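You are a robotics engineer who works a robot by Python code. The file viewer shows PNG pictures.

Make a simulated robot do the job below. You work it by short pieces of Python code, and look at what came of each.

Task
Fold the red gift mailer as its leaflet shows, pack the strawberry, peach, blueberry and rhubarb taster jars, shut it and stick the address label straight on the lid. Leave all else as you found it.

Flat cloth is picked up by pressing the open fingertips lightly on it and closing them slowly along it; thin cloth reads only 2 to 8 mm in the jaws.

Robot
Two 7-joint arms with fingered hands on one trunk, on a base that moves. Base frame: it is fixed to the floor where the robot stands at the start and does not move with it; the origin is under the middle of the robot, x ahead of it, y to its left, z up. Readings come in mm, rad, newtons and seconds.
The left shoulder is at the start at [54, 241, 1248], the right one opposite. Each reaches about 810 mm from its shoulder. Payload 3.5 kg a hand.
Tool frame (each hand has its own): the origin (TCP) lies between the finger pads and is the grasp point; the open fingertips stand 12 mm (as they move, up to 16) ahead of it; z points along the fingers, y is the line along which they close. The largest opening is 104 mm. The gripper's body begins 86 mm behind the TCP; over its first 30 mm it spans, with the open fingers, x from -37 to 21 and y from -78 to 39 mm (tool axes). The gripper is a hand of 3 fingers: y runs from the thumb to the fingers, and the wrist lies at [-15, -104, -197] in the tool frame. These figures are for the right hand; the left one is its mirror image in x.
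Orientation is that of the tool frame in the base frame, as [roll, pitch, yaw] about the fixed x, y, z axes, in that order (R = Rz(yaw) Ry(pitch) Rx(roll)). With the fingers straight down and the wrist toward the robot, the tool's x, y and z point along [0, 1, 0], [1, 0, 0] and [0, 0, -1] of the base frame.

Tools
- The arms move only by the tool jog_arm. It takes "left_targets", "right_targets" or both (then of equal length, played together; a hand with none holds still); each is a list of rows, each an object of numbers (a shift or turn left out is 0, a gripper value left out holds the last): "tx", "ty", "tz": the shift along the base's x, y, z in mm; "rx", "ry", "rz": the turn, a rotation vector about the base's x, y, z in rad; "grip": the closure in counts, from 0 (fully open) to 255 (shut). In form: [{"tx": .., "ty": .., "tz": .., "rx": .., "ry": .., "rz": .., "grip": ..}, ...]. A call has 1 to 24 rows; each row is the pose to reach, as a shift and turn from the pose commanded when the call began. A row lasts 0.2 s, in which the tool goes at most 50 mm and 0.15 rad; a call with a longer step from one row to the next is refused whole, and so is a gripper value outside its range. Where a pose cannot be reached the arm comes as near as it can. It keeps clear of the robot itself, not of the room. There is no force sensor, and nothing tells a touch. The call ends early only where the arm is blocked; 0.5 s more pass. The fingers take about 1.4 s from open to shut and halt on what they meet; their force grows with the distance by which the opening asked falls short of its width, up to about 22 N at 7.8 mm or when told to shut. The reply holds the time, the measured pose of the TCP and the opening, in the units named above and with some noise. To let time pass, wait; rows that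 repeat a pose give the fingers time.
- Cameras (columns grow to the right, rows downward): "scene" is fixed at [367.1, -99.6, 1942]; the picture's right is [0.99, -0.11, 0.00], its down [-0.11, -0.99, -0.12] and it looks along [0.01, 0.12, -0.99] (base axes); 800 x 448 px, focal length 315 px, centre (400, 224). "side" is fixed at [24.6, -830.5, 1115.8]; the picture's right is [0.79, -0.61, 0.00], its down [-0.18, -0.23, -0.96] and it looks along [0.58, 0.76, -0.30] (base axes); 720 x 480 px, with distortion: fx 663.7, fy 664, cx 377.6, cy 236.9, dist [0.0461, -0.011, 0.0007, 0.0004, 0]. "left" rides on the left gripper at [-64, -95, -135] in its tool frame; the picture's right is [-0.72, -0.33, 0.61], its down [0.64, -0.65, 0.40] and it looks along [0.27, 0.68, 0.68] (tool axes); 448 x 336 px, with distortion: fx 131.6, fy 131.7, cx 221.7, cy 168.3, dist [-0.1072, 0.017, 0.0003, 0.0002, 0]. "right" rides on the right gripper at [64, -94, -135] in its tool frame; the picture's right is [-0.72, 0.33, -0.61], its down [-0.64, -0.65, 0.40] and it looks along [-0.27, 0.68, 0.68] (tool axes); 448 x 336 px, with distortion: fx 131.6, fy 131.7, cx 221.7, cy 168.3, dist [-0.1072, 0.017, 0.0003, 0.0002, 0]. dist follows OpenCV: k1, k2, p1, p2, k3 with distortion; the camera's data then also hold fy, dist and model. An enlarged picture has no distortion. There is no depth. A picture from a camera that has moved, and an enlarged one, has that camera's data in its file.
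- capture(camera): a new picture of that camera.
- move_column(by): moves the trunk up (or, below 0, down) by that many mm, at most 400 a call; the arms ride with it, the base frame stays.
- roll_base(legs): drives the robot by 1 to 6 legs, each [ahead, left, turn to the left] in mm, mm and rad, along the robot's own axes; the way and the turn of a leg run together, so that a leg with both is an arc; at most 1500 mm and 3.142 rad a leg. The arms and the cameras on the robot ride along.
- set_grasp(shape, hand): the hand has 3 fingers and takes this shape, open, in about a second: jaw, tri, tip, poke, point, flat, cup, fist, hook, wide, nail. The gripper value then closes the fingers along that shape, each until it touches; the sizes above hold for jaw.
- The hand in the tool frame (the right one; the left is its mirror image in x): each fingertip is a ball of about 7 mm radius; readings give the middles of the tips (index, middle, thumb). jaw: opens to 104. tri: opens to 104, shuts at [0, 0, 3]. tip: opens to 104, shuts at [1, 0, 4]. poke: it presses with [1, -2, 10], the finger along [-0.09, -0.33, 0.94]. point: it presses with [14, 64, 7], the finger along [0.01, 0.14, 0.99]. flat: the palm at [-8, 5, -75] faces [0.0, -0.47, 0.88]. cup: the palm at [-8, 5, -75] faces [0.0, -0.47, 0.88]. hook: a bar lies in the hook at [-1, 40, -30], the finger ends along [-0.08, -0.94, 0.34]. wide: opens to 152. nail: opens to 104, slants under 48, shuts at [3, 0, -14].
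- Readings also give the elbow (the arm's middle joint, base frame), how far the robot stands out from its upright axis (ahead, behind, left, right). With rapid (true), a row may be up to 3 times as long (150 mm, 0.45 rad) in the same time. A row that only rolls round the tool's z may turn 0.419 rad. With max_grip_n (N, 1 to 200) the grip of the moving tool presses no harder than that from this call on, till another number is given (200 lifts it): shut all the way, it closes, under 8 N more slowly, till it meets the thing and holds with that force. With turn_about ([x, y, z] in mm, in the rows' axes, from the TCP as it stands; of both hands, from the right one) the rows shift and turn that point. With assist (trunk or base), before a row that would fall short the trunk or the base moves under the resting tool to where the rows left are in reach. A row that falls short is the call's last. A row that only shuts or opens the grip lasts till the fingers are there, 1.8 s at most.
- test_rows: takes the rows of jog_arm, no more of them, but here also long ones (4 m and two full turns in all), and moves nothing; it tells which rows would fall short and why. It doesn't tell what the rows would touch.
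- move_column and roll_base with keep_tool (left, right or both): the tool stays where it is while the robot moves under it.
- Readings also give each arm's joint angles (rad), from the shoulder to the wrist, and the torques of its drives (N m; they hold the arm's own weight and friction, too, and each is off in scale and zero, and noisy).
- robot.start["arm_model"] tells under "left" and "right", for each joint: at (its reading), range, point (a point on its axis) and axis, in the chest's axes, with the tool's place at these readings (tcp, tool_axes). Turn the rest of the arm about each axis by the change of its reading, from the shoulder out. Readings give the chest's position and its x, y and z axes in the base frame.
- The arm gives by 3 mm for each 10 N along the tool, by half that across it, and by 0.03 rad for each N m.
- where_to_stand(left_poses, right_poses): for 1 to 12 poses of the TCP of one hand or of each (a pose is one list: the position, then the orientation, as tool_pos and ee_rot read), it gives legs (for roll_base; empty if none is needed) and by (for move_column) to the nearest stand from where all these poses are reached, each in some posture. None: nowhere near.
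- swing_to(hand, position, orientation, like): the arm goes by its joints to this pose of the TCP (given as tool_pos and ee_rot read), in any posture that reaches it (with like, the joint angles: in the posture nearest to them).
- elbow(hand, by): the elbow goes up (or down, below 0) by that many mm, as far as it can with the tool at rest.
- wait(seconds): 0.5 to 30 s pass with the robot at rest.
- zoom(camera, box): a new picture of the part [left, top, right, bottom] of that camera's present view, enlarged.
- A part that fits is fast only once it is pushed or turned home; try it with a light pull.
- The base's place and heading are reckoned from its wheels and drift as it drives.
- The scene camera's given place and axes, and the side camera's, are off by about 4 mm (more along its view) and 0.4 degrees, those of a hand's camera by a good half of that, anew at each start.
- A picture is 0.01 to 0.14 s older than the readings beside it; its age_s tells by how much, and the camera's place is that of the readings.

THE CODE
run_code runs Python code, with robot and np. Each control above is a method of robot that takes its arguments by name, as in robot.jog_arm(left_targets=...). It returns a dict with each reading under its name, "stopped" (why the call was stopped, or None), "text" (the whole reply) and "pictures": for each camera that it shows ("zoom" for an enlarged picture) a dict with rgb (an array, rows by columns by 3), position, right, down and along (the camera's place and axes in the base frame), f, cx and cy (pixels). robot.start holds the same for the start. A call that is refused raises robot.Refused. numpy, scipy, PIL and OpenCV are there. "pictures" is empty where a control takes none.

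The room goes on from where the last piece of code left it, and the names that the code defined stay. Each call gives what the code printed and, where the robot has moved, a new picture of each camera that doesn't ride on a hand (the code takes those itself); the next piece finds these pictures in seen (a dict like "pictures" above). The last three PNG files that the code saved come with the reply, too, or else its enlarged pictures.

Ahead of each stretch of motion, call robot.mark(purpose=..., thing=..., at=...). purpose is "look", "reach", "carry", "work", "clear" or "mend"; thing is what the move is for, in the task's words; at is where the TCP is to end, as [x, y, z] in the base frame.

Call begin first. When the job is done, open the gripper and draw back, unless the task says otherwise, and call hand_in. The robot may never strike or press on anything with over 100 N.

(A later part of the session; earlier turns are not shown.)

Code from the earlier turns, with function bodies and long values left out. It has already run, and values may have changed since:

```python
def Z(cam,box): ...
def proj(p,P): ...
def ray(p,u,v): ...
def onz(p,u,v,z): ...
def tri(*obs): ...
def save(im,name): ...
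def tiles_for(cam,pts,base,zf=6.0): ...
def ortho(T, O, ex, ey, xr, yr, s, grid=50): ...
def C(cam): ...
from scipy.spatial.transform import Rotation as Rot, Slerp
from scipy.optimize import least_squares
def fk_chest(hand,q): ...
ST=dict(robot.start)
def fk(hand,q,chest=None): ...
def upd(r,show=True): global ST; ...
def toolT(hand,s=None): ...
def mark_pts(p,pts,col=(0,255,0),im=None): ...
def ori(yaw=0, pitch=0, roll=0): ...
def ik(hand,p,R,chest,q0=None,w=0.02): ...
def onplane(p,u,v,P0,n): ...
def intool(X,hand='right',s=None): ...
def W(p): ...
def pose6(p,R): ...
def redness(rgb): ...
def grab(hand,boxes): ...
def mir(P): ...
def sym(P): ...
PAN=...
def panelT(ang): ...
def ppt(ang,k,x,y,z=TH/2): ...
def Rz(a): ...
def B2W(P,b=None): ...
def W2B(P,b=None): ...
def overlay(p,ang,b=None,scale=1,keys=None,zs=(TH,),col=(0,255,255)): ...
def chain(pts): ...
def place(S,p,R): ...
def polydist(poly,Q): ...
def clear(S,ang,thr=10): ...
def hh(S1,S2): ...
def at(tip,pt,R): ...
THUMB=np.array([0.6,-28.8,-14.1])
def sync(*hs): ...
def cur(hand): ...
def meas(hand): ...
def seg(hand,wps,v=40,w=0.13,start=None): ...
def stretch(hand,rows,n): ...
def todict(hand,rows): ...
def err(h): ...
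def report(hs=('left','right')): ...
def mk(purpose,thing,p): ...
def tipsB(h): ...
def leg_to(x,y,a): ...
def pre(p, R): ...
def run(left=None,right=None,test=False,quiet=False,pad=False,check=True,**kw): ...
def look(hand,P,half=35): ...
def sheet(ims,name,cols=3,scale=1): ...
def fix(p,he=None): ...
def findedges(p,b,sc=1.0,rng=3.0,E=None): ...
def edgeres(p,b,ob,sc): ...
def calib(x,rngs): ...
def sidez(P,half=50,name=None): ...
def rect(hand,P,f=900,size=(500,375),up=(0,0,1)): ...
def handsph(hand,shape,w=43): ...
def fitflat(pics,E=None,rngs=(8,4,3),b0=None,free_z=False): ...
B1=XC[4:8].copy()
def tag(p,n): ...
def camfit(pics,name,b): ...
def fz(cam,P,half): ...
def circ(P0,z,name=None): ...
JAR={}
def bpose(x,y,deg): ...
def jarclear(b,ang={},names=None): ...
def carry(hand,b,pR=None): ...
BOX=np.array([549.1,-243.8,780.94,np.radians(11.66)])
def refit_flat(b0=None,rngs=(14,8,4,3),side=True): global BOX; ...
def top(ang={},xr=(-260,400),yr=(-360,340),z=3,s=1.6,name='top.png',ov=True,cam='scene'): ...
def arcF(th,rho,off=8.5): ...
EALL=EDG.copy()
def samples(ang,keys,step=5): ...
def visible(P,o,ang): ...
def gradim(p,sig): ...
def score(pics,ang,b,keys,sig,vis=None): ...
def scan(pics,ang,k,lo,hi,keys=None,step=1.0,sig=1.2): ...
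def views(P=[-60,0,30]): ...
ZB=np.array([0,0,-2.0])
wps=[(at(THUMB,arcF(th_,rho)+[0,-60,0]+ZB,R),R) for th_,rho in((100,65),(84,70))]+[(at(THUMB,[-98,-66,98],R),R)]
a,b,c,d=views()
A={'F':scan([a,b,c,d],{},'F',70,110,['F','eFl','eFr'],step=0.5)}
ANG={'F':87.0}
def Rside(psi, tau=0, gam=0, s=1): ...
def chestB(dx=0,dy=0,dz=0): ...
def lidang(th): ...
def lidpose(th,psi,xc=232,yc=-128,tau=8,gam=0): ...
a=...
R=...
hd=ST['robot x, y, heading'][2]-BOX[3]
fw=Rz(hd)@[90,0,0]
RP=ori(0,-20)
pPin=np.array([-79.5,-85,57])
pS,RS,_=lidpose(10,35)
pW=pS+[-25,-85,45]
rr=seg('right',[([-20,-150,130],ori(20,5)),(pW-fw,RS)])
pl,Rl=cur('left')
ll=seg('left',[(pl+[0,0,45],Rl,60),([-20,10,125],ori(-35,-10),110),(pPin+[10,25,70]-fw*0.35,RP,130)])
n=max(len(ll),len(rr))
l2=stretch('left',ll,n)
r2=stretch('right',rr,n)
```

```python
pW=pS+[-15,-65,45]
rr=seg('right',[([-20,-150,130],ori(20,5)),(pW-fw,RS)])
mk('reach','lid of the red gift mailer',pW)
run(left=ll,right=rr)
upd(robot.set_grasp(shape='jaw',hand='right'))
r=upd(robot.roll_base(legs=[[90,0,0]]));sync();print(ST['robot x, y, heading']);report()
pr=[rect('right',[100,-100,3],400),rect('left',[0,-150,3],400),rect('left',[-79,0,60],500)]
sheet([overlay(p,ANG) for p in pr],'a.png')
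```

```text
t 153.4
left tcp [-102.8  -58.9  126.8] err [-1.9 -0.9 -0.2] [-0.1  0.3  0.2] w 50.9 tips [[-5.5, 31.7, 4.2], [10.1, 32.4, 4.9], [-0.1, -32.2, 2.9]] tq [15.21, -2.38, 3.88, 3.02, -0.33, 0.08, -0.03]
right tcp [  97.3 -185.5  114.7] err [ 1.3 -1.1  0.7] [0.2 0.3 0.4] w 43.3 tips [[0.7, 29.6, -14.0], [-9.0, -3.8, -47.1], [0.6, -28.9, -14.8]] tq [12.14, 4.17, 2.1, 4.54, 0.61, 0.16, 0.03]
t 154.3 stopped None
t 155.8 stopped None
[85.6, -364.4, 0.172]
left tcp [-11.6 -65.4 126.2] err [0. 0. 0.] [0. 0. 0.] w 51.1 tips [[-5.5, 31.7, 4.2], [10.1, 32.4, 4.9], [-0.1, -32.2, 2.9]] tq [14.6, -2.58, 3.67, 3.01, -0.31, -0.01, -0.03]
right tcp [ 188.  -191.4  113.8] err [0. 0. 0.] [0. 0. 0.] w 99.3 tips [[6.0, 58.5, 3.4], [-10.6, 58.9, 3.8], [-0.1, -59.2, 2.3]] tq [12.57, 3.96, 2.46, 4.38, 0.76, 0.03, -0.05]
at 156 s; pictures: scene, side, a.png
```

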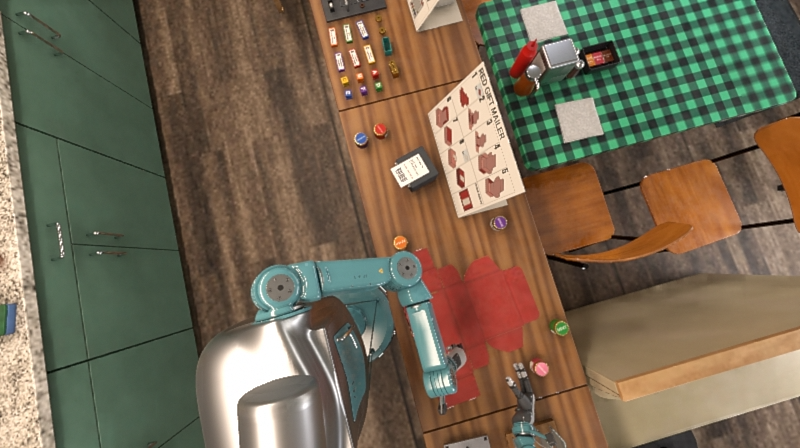

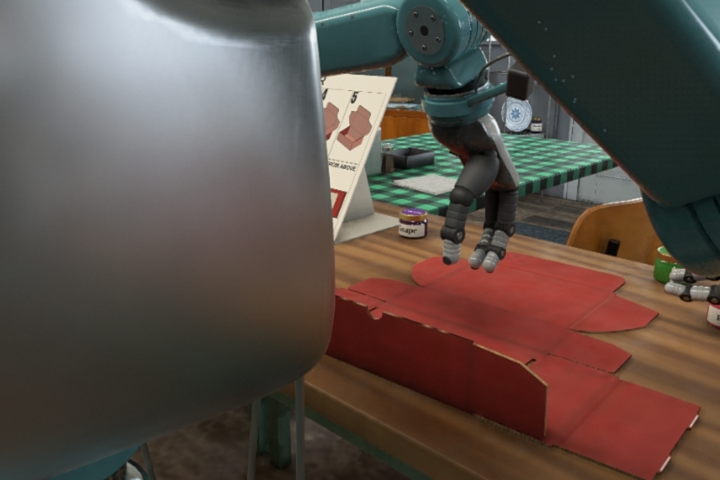

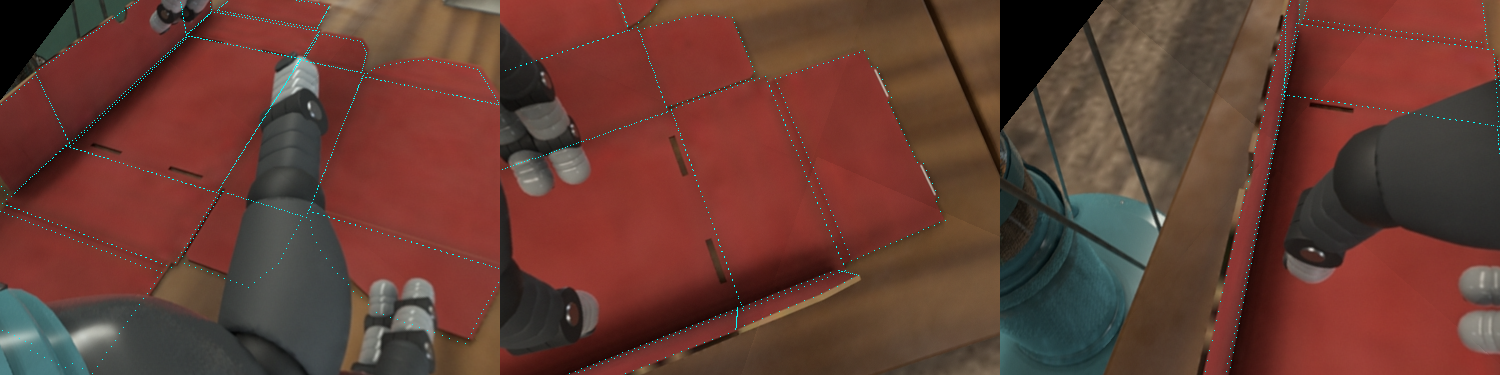

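```python
ll=seg('left',[(pPin+[2,0,48],RP,140),(pPin,RP,140,20),(pPin,RP,255)])
mk('reach','front wall of the red gift mailer',pPin)
run(left=ll,max_grip_n=14)
Rx=lambda d:Rot.from_euler('x',d,degrees=True).as_matrix()
Ry=lambda d:Rot.from_euler('y',d,degrees=True).as_matrix()
ll=seg('left',[(pPin+[2,8,58],Rx(-8)@RP,None,15)])
mk('carry','red gift mailer',ll[-1][0])
run(left=ll)
a=fz('side',[100,-170,30],170);b=rect('right',[220,-140,30],450,size=(720,480));c=fz('scene',[100,-60,10],110)
sheet([overlay(a,ANG),overlay(b,ANG),overlay(c,ANG)],'a.png',2)
```

```text
t 159.6
left tcp [-81.7 -85.2  57.9] err [-2.2 -0.2  0.9] [-0.1 -0.   0.1] w 1.2 tips [[-8.1, 1.7, 4.1], [10.5, 2.4, 2.3], [-0.1, -10.5, 2.2]] tq [11.68, -3.69, 3.28, 3.39, -0.21, 0.06, 0.0]
t 161.0
left tcp [-78.4 -75.5 117. ] err [-0.9  1.5  2. ] [ 0.2 -0.1  0. ] w 0.0 tips [[-9.6, 1.2, 4.0], [10.5, 2.4, 2.3], [-1.4, -9.2, 2.2]] tq [13.23, -2.99, 3.36, 3.0, -0.33, 0.2, 0.0]
at 161 s; pictures: scene, side, a.png
```

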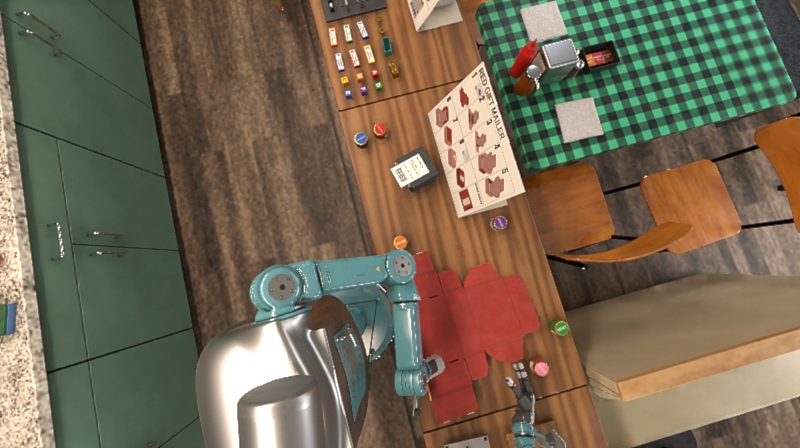

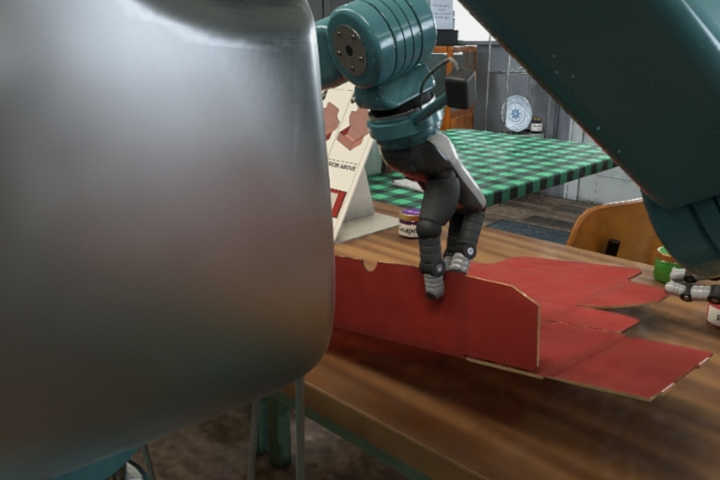

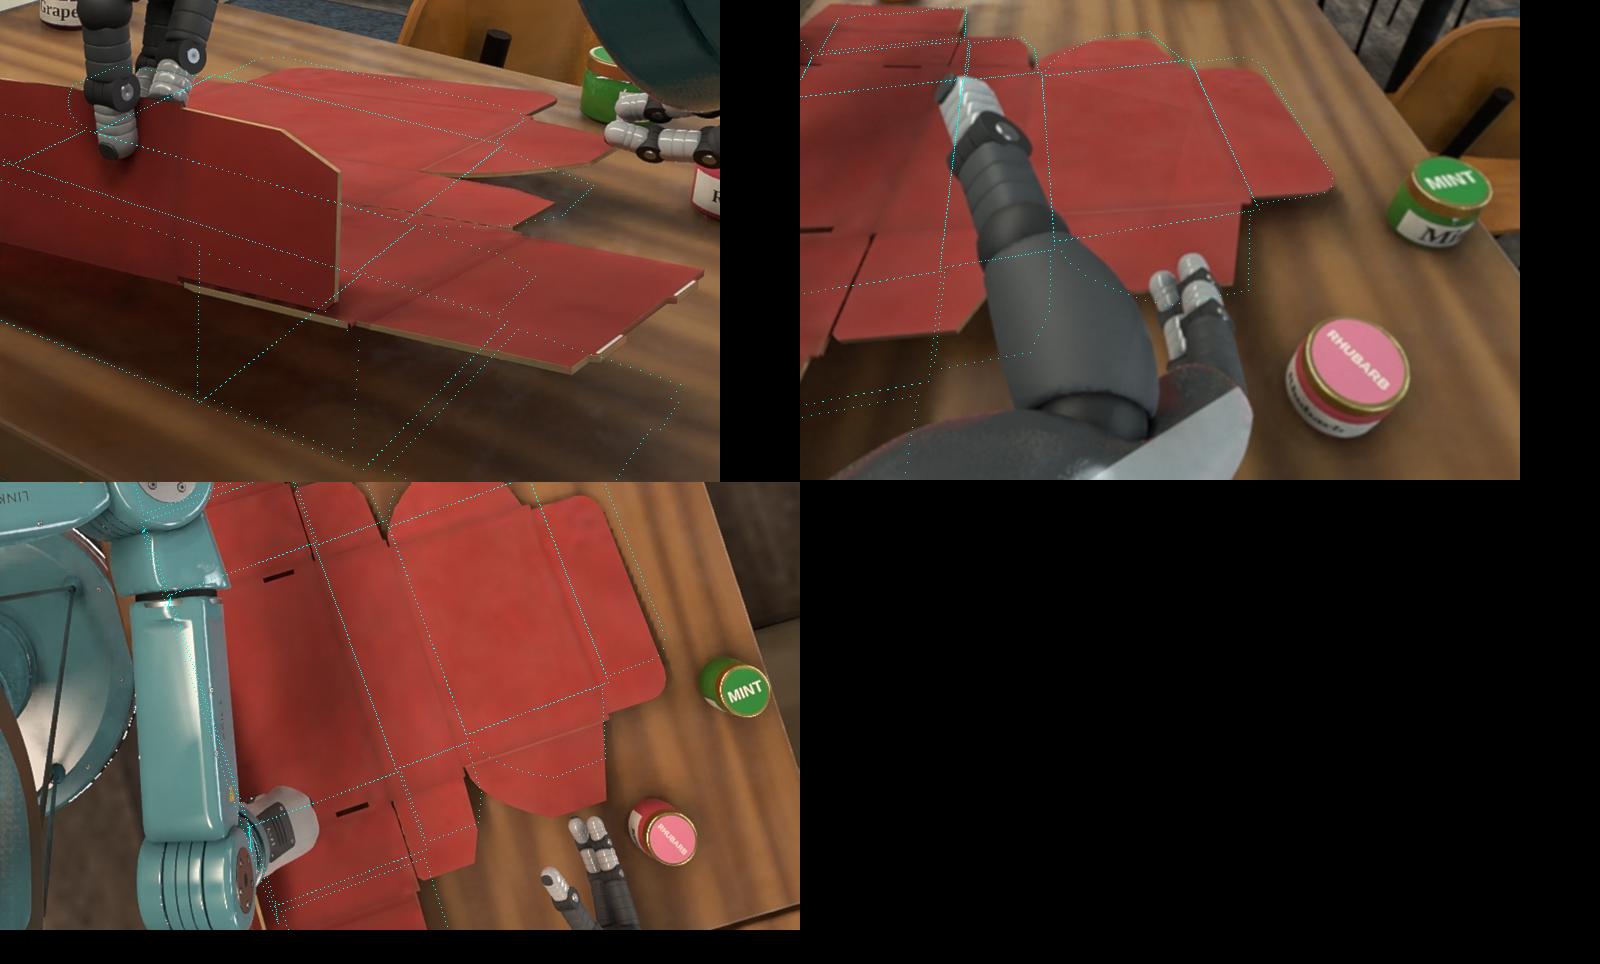

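```python
def triB(*o):
    X,e=tri(*o);return W2B(X).round(1),np.round(e,1)
print('flap far',triB((c,605,319),(b,432,286)),'flap near',triB((c,553,335),(a,572,166)))
print('ear',triB((c,477,378),(a,555,203),(b,157,332)),'tuck corner',triB((c,607,238),(b,441,206),(a,531,118)))
print(tipsB('right').round(1),W2B(JAR['rhubarb']))
```

```text
flap far (array([ 246.7, -190.7,   46. ]), array([1.8, 1.8])) flap near (array([ 192.1, -183.4,   45.5]), array([4.4, 4.4]))
ear (array([ 112. , -195.6,   55. ]), array([0.7, 1.1, 1.2])) tuck corner (array([ 276.6, -127.6,   34.1]), array([0.8, 1.2, 1. ]))
[[ 226.2 -194.2   69.5]
 [ 212.8 -195.3   59.7]
 [ 153.9 -183.1  161.9]] [ 292.37545011 -244.82627765   40.05953567]
at 161 s; pictures: none, as the robot has not moved
```

```python
FM=np.array([-2.5,59,3.5])
rr=seg('right',[(at(FM,[220,-208,55],RS),RS),(at(FM,[221,-207,19],RS),RS,None,20),(at(FM,[222,-145,17],RS),RS,None,21)])
mk('reach','lid of the red gift mailer',rr[-1][0])
run(right=rr);print(tipsB('right').round(1))
a=fz('side',[150,-170,30],120);b=rect('right',[220,-140,30],450,size=(720,480));c=fz('scene',[150,-130,10],70)
sheet([a,b,c],'a.png',2)
```

```text
t 162.8
right tcp [ 188.7 -140.9   66.9] err [-1.5  0.7  0.1] [-0.1 -0.2 -0.2] w 99.3 tips [[6.0, 58.5, 3.4], [-10.6, 58.9, 3.8], [-0.1, -59.2, 2.3]] tq [12.84, 2.57, 2.04, 4.2, 0.82, -0.04, -0.08]
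[[ 227.4 -143.9   22.5]
 [ 214.  -144.9   12.6]
 [ 154.5 -131.6  114.3]]
at 163 s; pictures: scene, side, a.png
```

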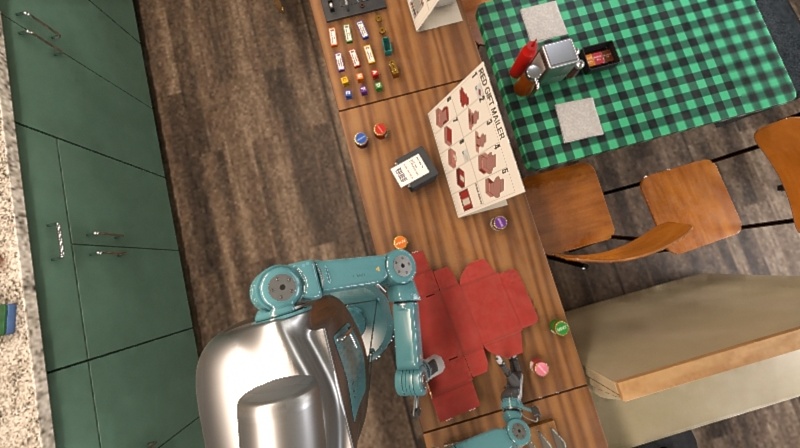

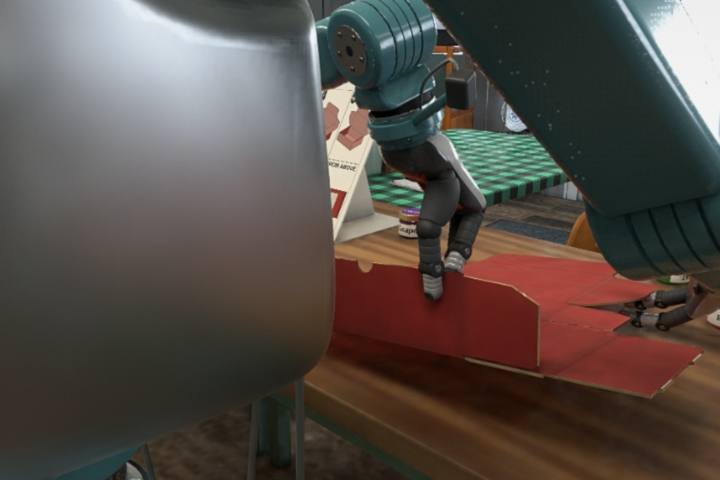

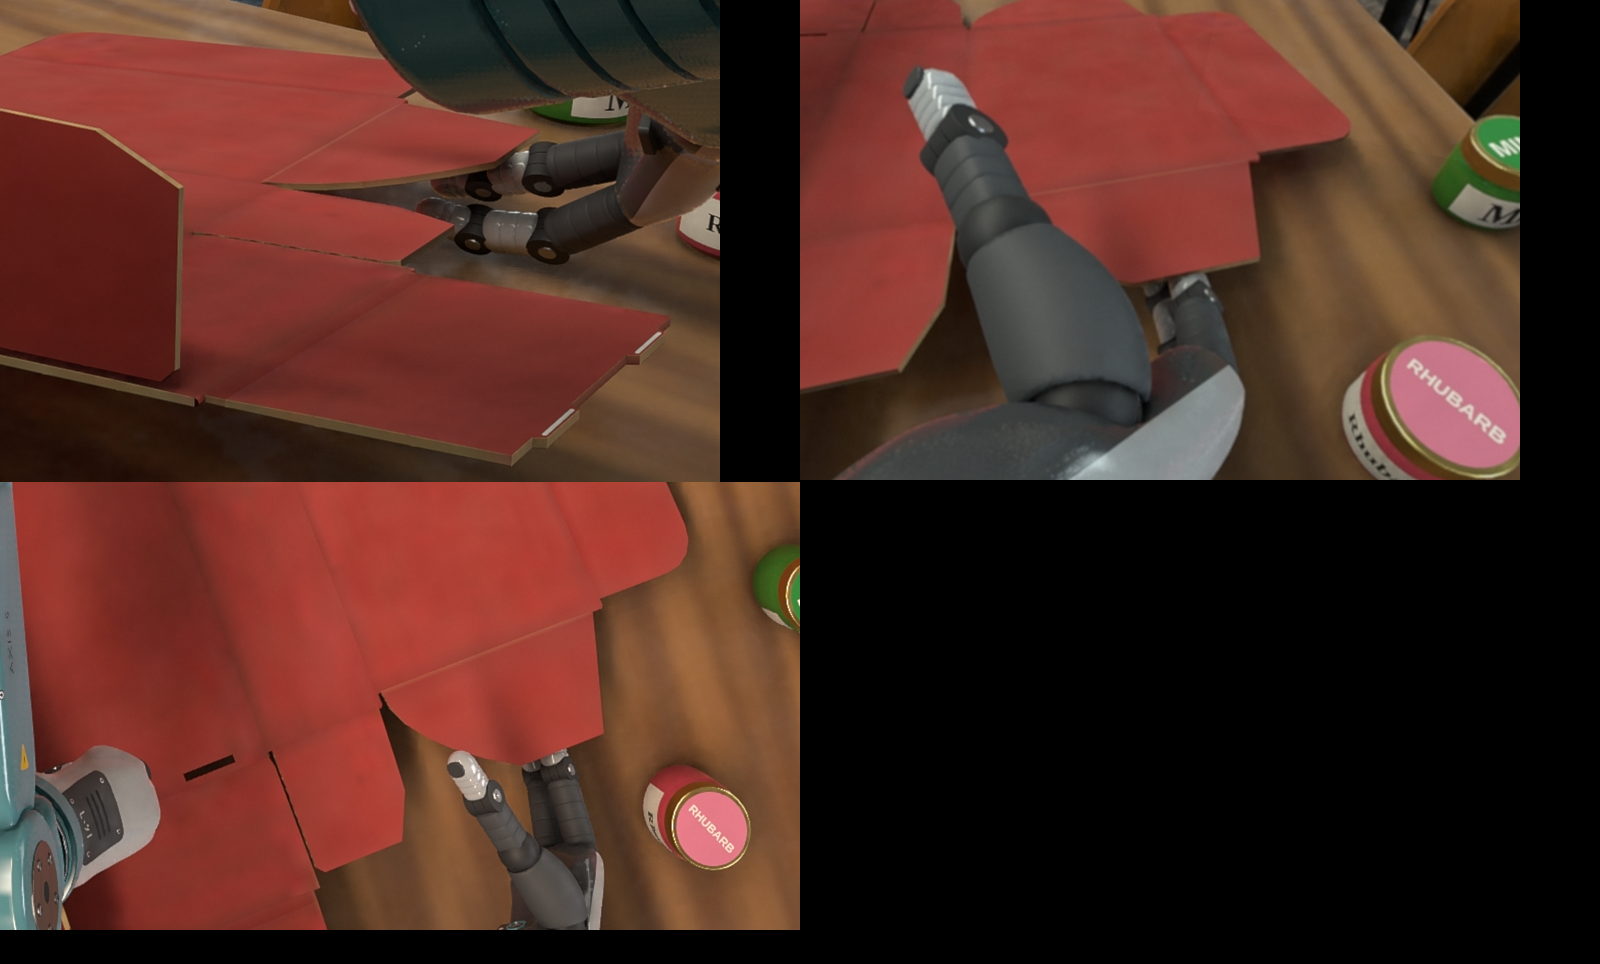

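```python
ll=seg('left',[(pPin+[3,0,4],Rx(-2)@RP,None,14)])
rr=seg('right',[(at(FM,[228,-127,17],RS),RS)])
mk('carry','red gift mailer',ll[-1][0])
run(left=ll,right=rr)
ll=seg('left',[(pPin+[3,0,4],Rx(-2)@RP,130),(pPin+[5,10,50],RP,130)])
mk('clear','front wall of the red gift mailer',ll[-1][0])
run(left=ll);print(tipsB('right').round(1))
a=fz('side',[100,-170,30],170);b=rect('right',[220,-140,30],450,size=(720,480));c=fz('scene',[100,-60,10],110)
sheet([overlay(a,ANG),overlay(b,ANG),overlay(c,ANG)],'a.png',2)
```

```text
t 164.8
left tcp [-78.2 -83.9  63.2] err [-1.7  1.1  2.2] [-0.3 -0.  -0. ] w 0.0 tips [[-6.5, 2.2, 4.2], [9.2, 2.6, 2.5], [-1.6, -11.4, 3.5]] tq [12.58, -3.41, 3.51, 3.01, -0.49, 0.06, -0.04]
right tcp [ 196.  -124.2   67.7] err [-0.2 -0.7  0.9] [-0.  -0.3 -0.3] w 100.7 tips [[5.6, 49.8, 5.5], [-10.6, 58.9, 3.8], [-0.1, -59.2, 2.3]] tq [12.82, 1.76, 1.68, 4.58, 0.82, -0.08, -0.1]
t 167.2
left tcp [-75.  -74.  108.9] err [-0.5  1.   1.9] [-0.1  0.1 -0. ] w 50.9 tips [[-5.5, 32.5, 3.1], [11.0, 31.8, 3.9], [0.0, -33.6, 3.1]] tq [13.41, -3.23, 3.48, 3.06, -0.28, -0.15, -0.08]
[[ 229.6 -124.4   29.9]
 [ 221.3 -128.1   13.4]
 [ 161.8 -115.1  115.2]]
at 167 s; pictures: scene, side, a.png
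```

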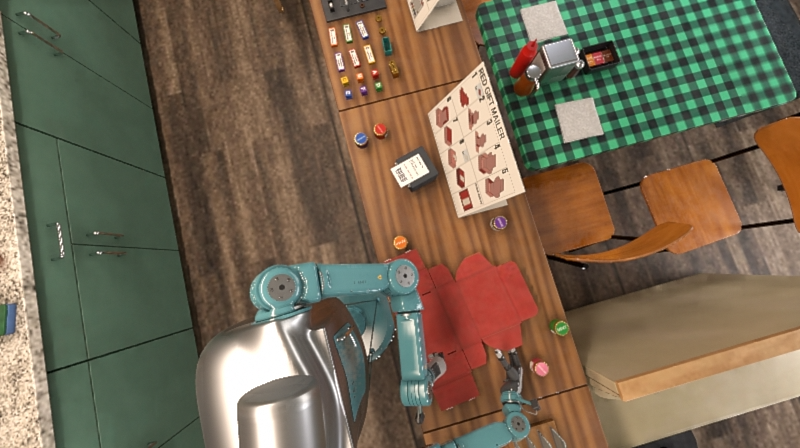

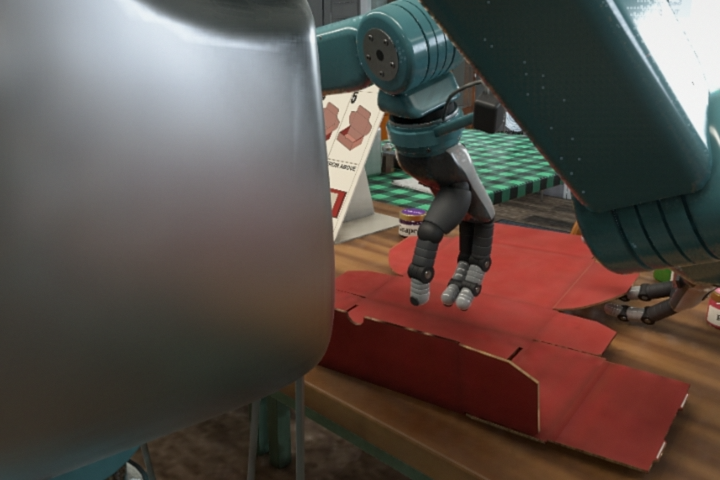

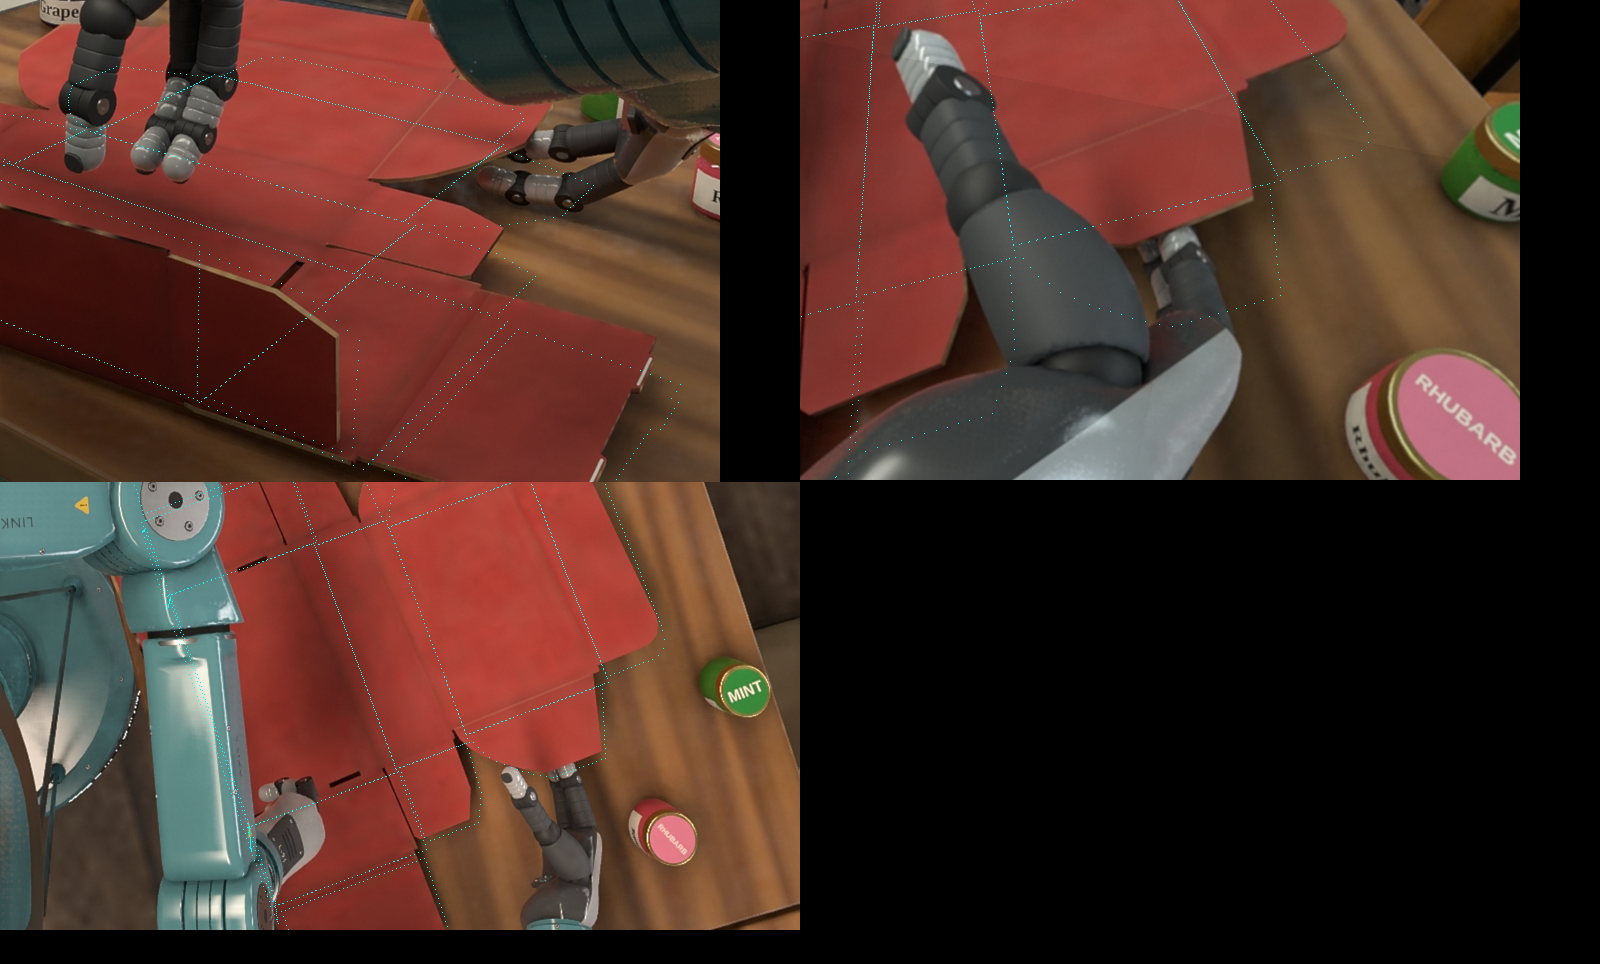

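```python
_pT=panelT
def panelT(ang):
    T=_pT(ang)
    if ang.get('pitch') or ang.get('roll') or ang.get('lift'):
        G=Rot.from_euler('x',ang.get('roll',0),degrees=True).as_matrix()@Rot.from_euler('y',-ang.get('pitch',0),degrees=True).as_matrix();c=np.array([-78,0,0.])
        T={k:(G@R,G@(t-c)+c+[0,0,ang.get('lift',0)]) for k,(R,t) in T.items()}
    return T
def fitpts(obs,ang,free,box=True):
    def un(x):
        a=dict(ang);a.update(dict(zip(free,x[3:])));return a,(BOX+[x[0],x[1],0,np.radians(x[2])] if box else BOX)
    x0=np.r_[0,0,0,[ang.get(k,0) for k in free]]
    def f(x):
        a,b=un(x);return np.r_[np.concatenate([proj(p,B2W(ppt(a,k,X,Y,Z_),b))[0]-(u,v) for p,k,X,Y,Z_,u,v in obs]),(x-x0)*0.02]
    s=least_squares(f,x0,loss='soft_l1',f_scale=2);a,b=un(s.x);print('res',s.fun[:2*len(obs)].round(0));print({k:round(a[k],1) for k in free},'move',W2B(b[:3]).round(1),s.x[2].round(1));return a,b
from scipy.optimize import minimize
def refine(pics,ang,free,keys,b0=None,box=True,sigs=(3.0,1.3),span=3):
    b0=BOX if b0 is None else b0
    def un(x):
        a=dict(ang);a.update(dict(zip(free,x[3:] if box else x)));return a,(b0+[x[0],x[1],0,np.radians(x[2]/3)] if box else b0)
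    x=np.r_[[0,0,0] if box else [],[ang.get(k,0) for k in free]].astype(float)
    for sig in sigs:
        a,b=un(x);P,_=samples(a,keys);vis=[visible(P,W2B(p['position'],b),a) for p in pics]
        f=lambda x:-score(pics,*un(x),keys,sig,vis)
        s=minimize(f,x,method='Nelder-Mead',options=dict(initial_simplex=np.vstack([x,x+np.eye(len(x))*span*sig/3]),maxfev=60*len(x),xatol=0.1,fatol=0.1,adaptive=True));x=s.x
    a,b=un(x);print({k:round(float(a[k]),1) for k in free},'move',W2B(b[:3]).round(1),np.degrees(b[3]-BOX[3]).round(1),'score',round(-s.fun));return a,b
obs=[(a,'eFr',-133.5,-185,0,335,337),(a,'eFr',-146,-160,0,275,293),(a,'Ir',70.6,-271,3,654,336),(a,'eBr',133.5,-185,3,503,229),(a,'floor',40.6,-109.4,3,291,273),(a,'L',153,-106,3,369,180),
(c,'floor',40.6,-109.4,3,345,297),(c,'floor',40.6,109.4,3,253,82),(c,'dr',271,-170.3,3,602,269),(c,'L',301,-105.3,3,603,188),(c,'eBr',133.5,-185,3,470,337),(c,'L',153,106,3,360,38),(b,'dr',271,-170.3,3,452,197),(b,'L',301,-105.3,3,448,89)]
A,bb=fitpts(obs,{**ANG,'pitch':6},['pitch','roll','lift','B','L','dr','F','Sr'])
BOX=bb;print(tipsB('right').round(1),jarclear(BOX),W2B(BOX[:3],B1))
sheet([overlay(a,A),overlay(b,A),overlay(c,A)],'a.png',2)
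```

```text
res [ 1.  1. -0. -1.  3.  0.  1. -0. -4. -0. -0.  0.  1. -0. -0. -1.  0. -0. -3.  1. -0. -1.  0.  1.  0.  0.  0. -0.]
{'pitch': np.float64(4.9), 'roll': np.float64(-1.2), 'lift': np.float64(3.4), 'B': np.float64(-0.2), 'L': np.float64(3.6), 'dr': np.float64(6.5), 'F': np.float64(87.7), 'Sr': np.float64(-0.2)} move [-20.1   6.3   0. ] 3.6
[[ 241.  -146.1   29.9]
 [ 232.4 -149.2   13.4]
 [ 173.9 -132.6  115.2]] {'peach': 11.6, 'grape': 99, 'mint': 99, 'rhubarb': 99, 'strawberry': 99, 'blueberry': 99} [-107.17865346  -59.93080084    0.        ]
at 167 s; pictures: a.png
```

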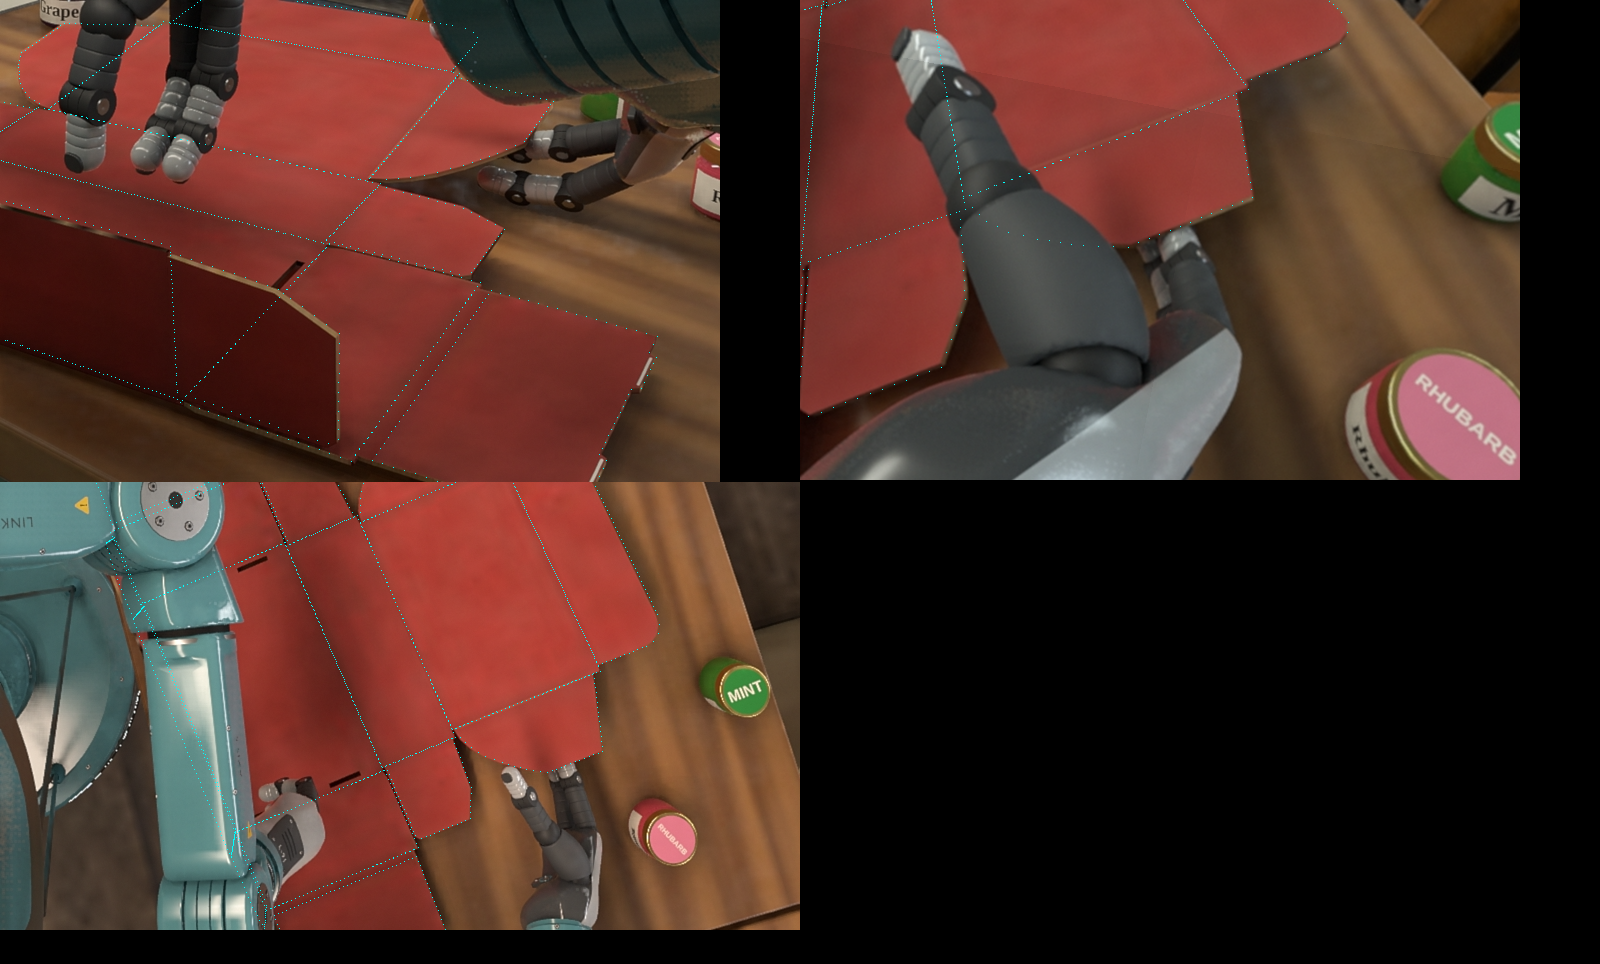

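```python
ANG={'F':87.0}
RH=ori(-80,1,15);LIX=np.array([-6,58,3.2])
pH=at(LIX,[-20,88,10],RH);print(pH,pH+RH@[0,-59.5,2],pH+RH@[11,59,4])
ll=seg('left',[([-25,30,130],ori(-35,-8,5),60),(pH+[0,-10,85],RH,0),(pH+[0,0,14],RH,0),(pH+[0,0,-7],RH,0,6)])
print([[c for c in clear(place(handsph('left','jaw',104),r_[0],r_[1]),A,8) if c[1] in('F','eFl')] for r_ in ll])
mk('work','red gift mailer (hold the floor panel)',ll[-1][0])
run(left=ll);print(tipsB('left').round(1),tipsB('right').round(1))
EDG=EALL[np.abs(EALL[:,0])<77]
a=fz('side',[100,-170,30],170);b=rect('right',[220,-140,30],450,size=(720,480));c=fz('scene',[100,-60,10],110)
A,bb=refine([a,b,c],{**ANG,'B':6,'L':5,'dr':7},['B','L','dr'],['Sr','Ir','eBr','eBl','dr','dl','T','F','eFr'],span=5)
sheet([overlay(a,A,bb),overlay(b,A,bb),overlay(c,A,bb)],'a.png',2)
```

```text
[-24.92975822 146.07323339  13.6656578 ] [-34.47981435 204.76253903  10.73106544] [-3.45325253 89.88818875 13.64415853]
[[], [], [], [], [], [], [], [], [], [], [], [], [], [], [], [], [], []]
t 171.3
left tcp [-25.2 146.2  11.3] err [-0.3  0.1  4.6] [-0.3 -0.1 -0.2] w 97.3 tips [[-4.9, 58.6, 3.7], [11.2, 58.8, 3.4], [0.7, -60.3, 0.8]] tq [8.68, 1.16, 1.52, 1.93, 0.3, -0.12, -0.06]
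[[-19.2  87.7   7.7]
 [ -4.   90.2  12.2]
 [-34.4 205.8   9.4]] [[ 242.4 -146.6   27.1]
 [ 232.1 -149.    13.3]
 [ 173.6 -132.4  115.1]]
{'B': 9.1, 'L': 0.6, 'dr': 13.5} move [-4.2  4.7  0. ] 0.4 score 844
at 171 s; pictures: scene, side, a.png
```

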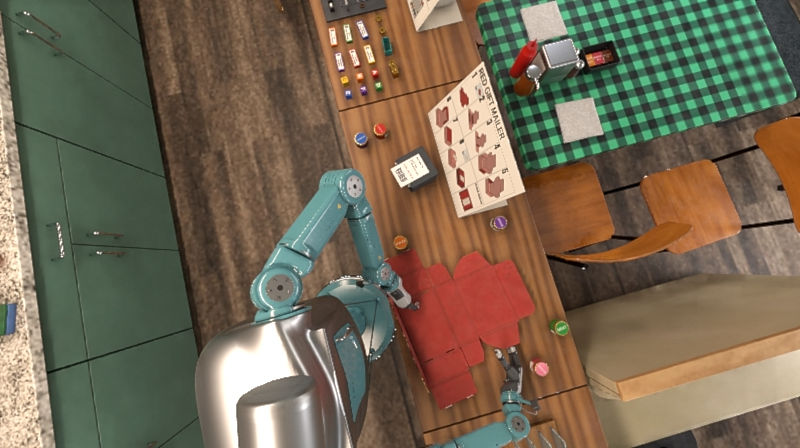

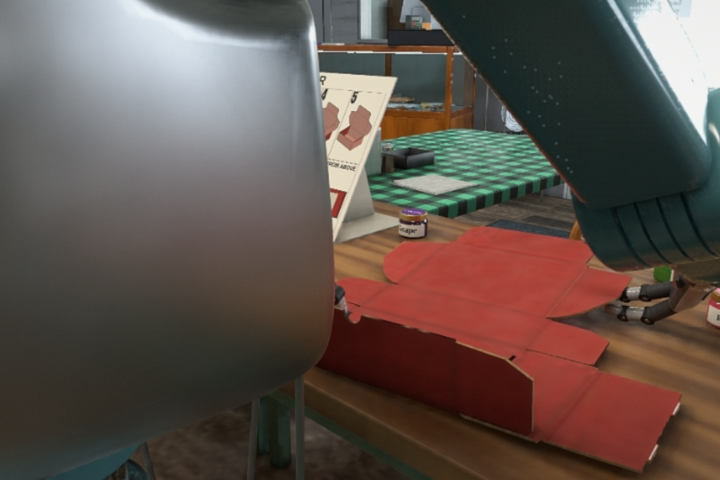

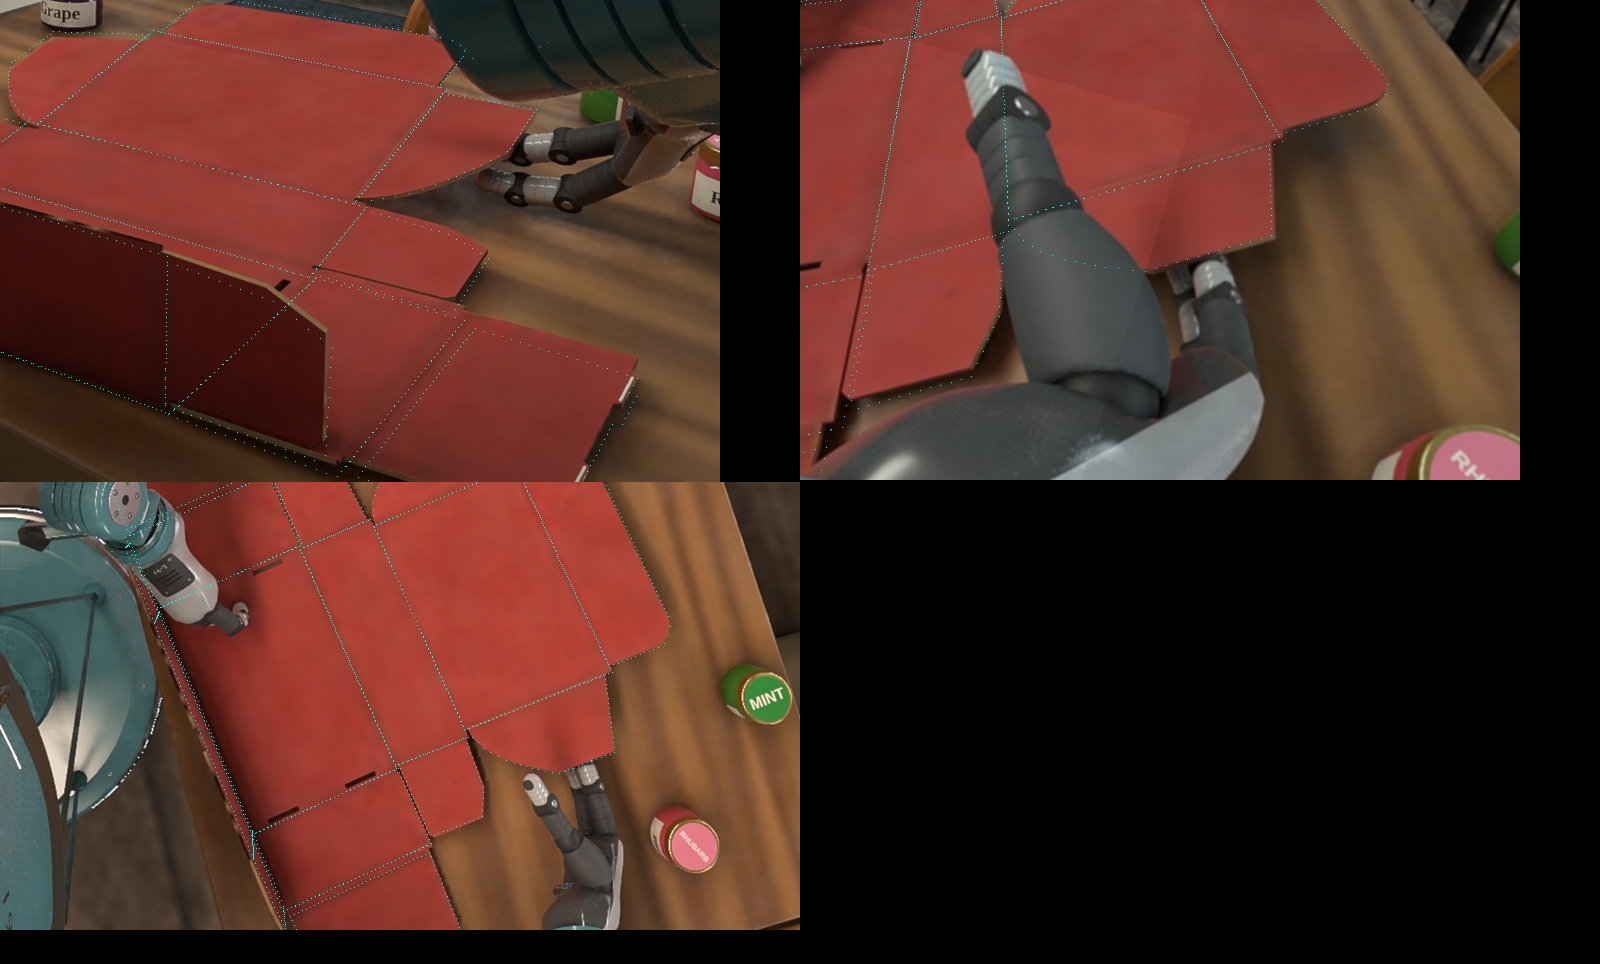

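```python
BOX=bb
def lidarc(al,r,y,psi,tau=0):
    t=np.radians(al);c=np.array([76.5+r*np.cos(t)+8.5*np.sin(t),y,1.5+r*np.sin(t)-8.5*np.cos(t)]);R=Rside(psi,tau);return at([6,58.5,3.4],c,R),R
print(tipsB('right').round(1))
wps=[lidarc(14,166,-135,36,5),lidarc(20,164,-120,38,1),lidarc(28,162,-114,42,0),lidarc(40,160,-113,48,0),lidarc(52,159,-113,56,0),lidarc(65,158,-113,66,0)]
for w,al in zip(wps,(14,20,28,40,52,65)):
    print(clear(place(handsph('right','jaw',104),*w),{**ANG,'B':al-5,'L':8,'dr':12},3))
mk('work','back wall of the red gift mailer',wps[-1][0])
run(right=seg('right',wps,v=25));report(['left'])
a=fz('side',[60,-120,90],190);b=rect('right',[60,-60,90],380,size=(720,480));c=fz('scene',[80,-20,40],110);d=rect('left',[60,60,90],330,size=(720,480))
A={**ANG,'B':59,'L':10,'dr':10}
sheet([overlay(p,A) for p in(a,b,c,d)],'a.png',2)
```

```text
[[ 245.6 -153.    27.1]
 [ 235.3 -155.3   13.3]
 [ 176.9 -138.3  115.1]]
[]
[('index', 'dr', 0.6)]
[('index', 'L', 1.9), ('index', 'dr', -2.2), ('mid', 'dr', 1.8)]
[('index', 'L', 1.1), ('index', 'dr', -2.8), ('mid', 'L', 2.1), ('mid', 'dr', -0.7)]
[('index', 'L', 1.0), ('index', 'dr', -2.6), ('mid', 'L', 1.2), ('mid', 'dr', -1.9)]
[('index', 'L', 1.0), ('index', 'dr', -2.4), ('mid', 'L', 0.7), ('mid', 'dr', -2.6)]
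t 173.8
right tcp [  93.8 -116.5  162.2] err [-1.3 -0.1  2.7] [-0.4 -0.  -0.3] w 101.1 tips [[5.3, 48.3, 4.6], [-10.6, 58.9, 3.8], [-0.1, -59.2, 2.3]] tq [7.22, 2.03, 1.44, 5.76, 1.18, -0.18, -0.02]
left tcp [-20.1 141.   12.3] err [-0.3 -0.5  5.6] [-0.2 -0.1 -0.2] w 95.1 tips [[-8.4, 59.7, 2.5], [11.2, 58.8, 3.4], [0.1, -59.2, 1.0]] tq [9.25, 1.09, 1.64, 1.23, 0.01, -0.33, -0.03]
at 176 s; pictures: scene, side, a.png
```

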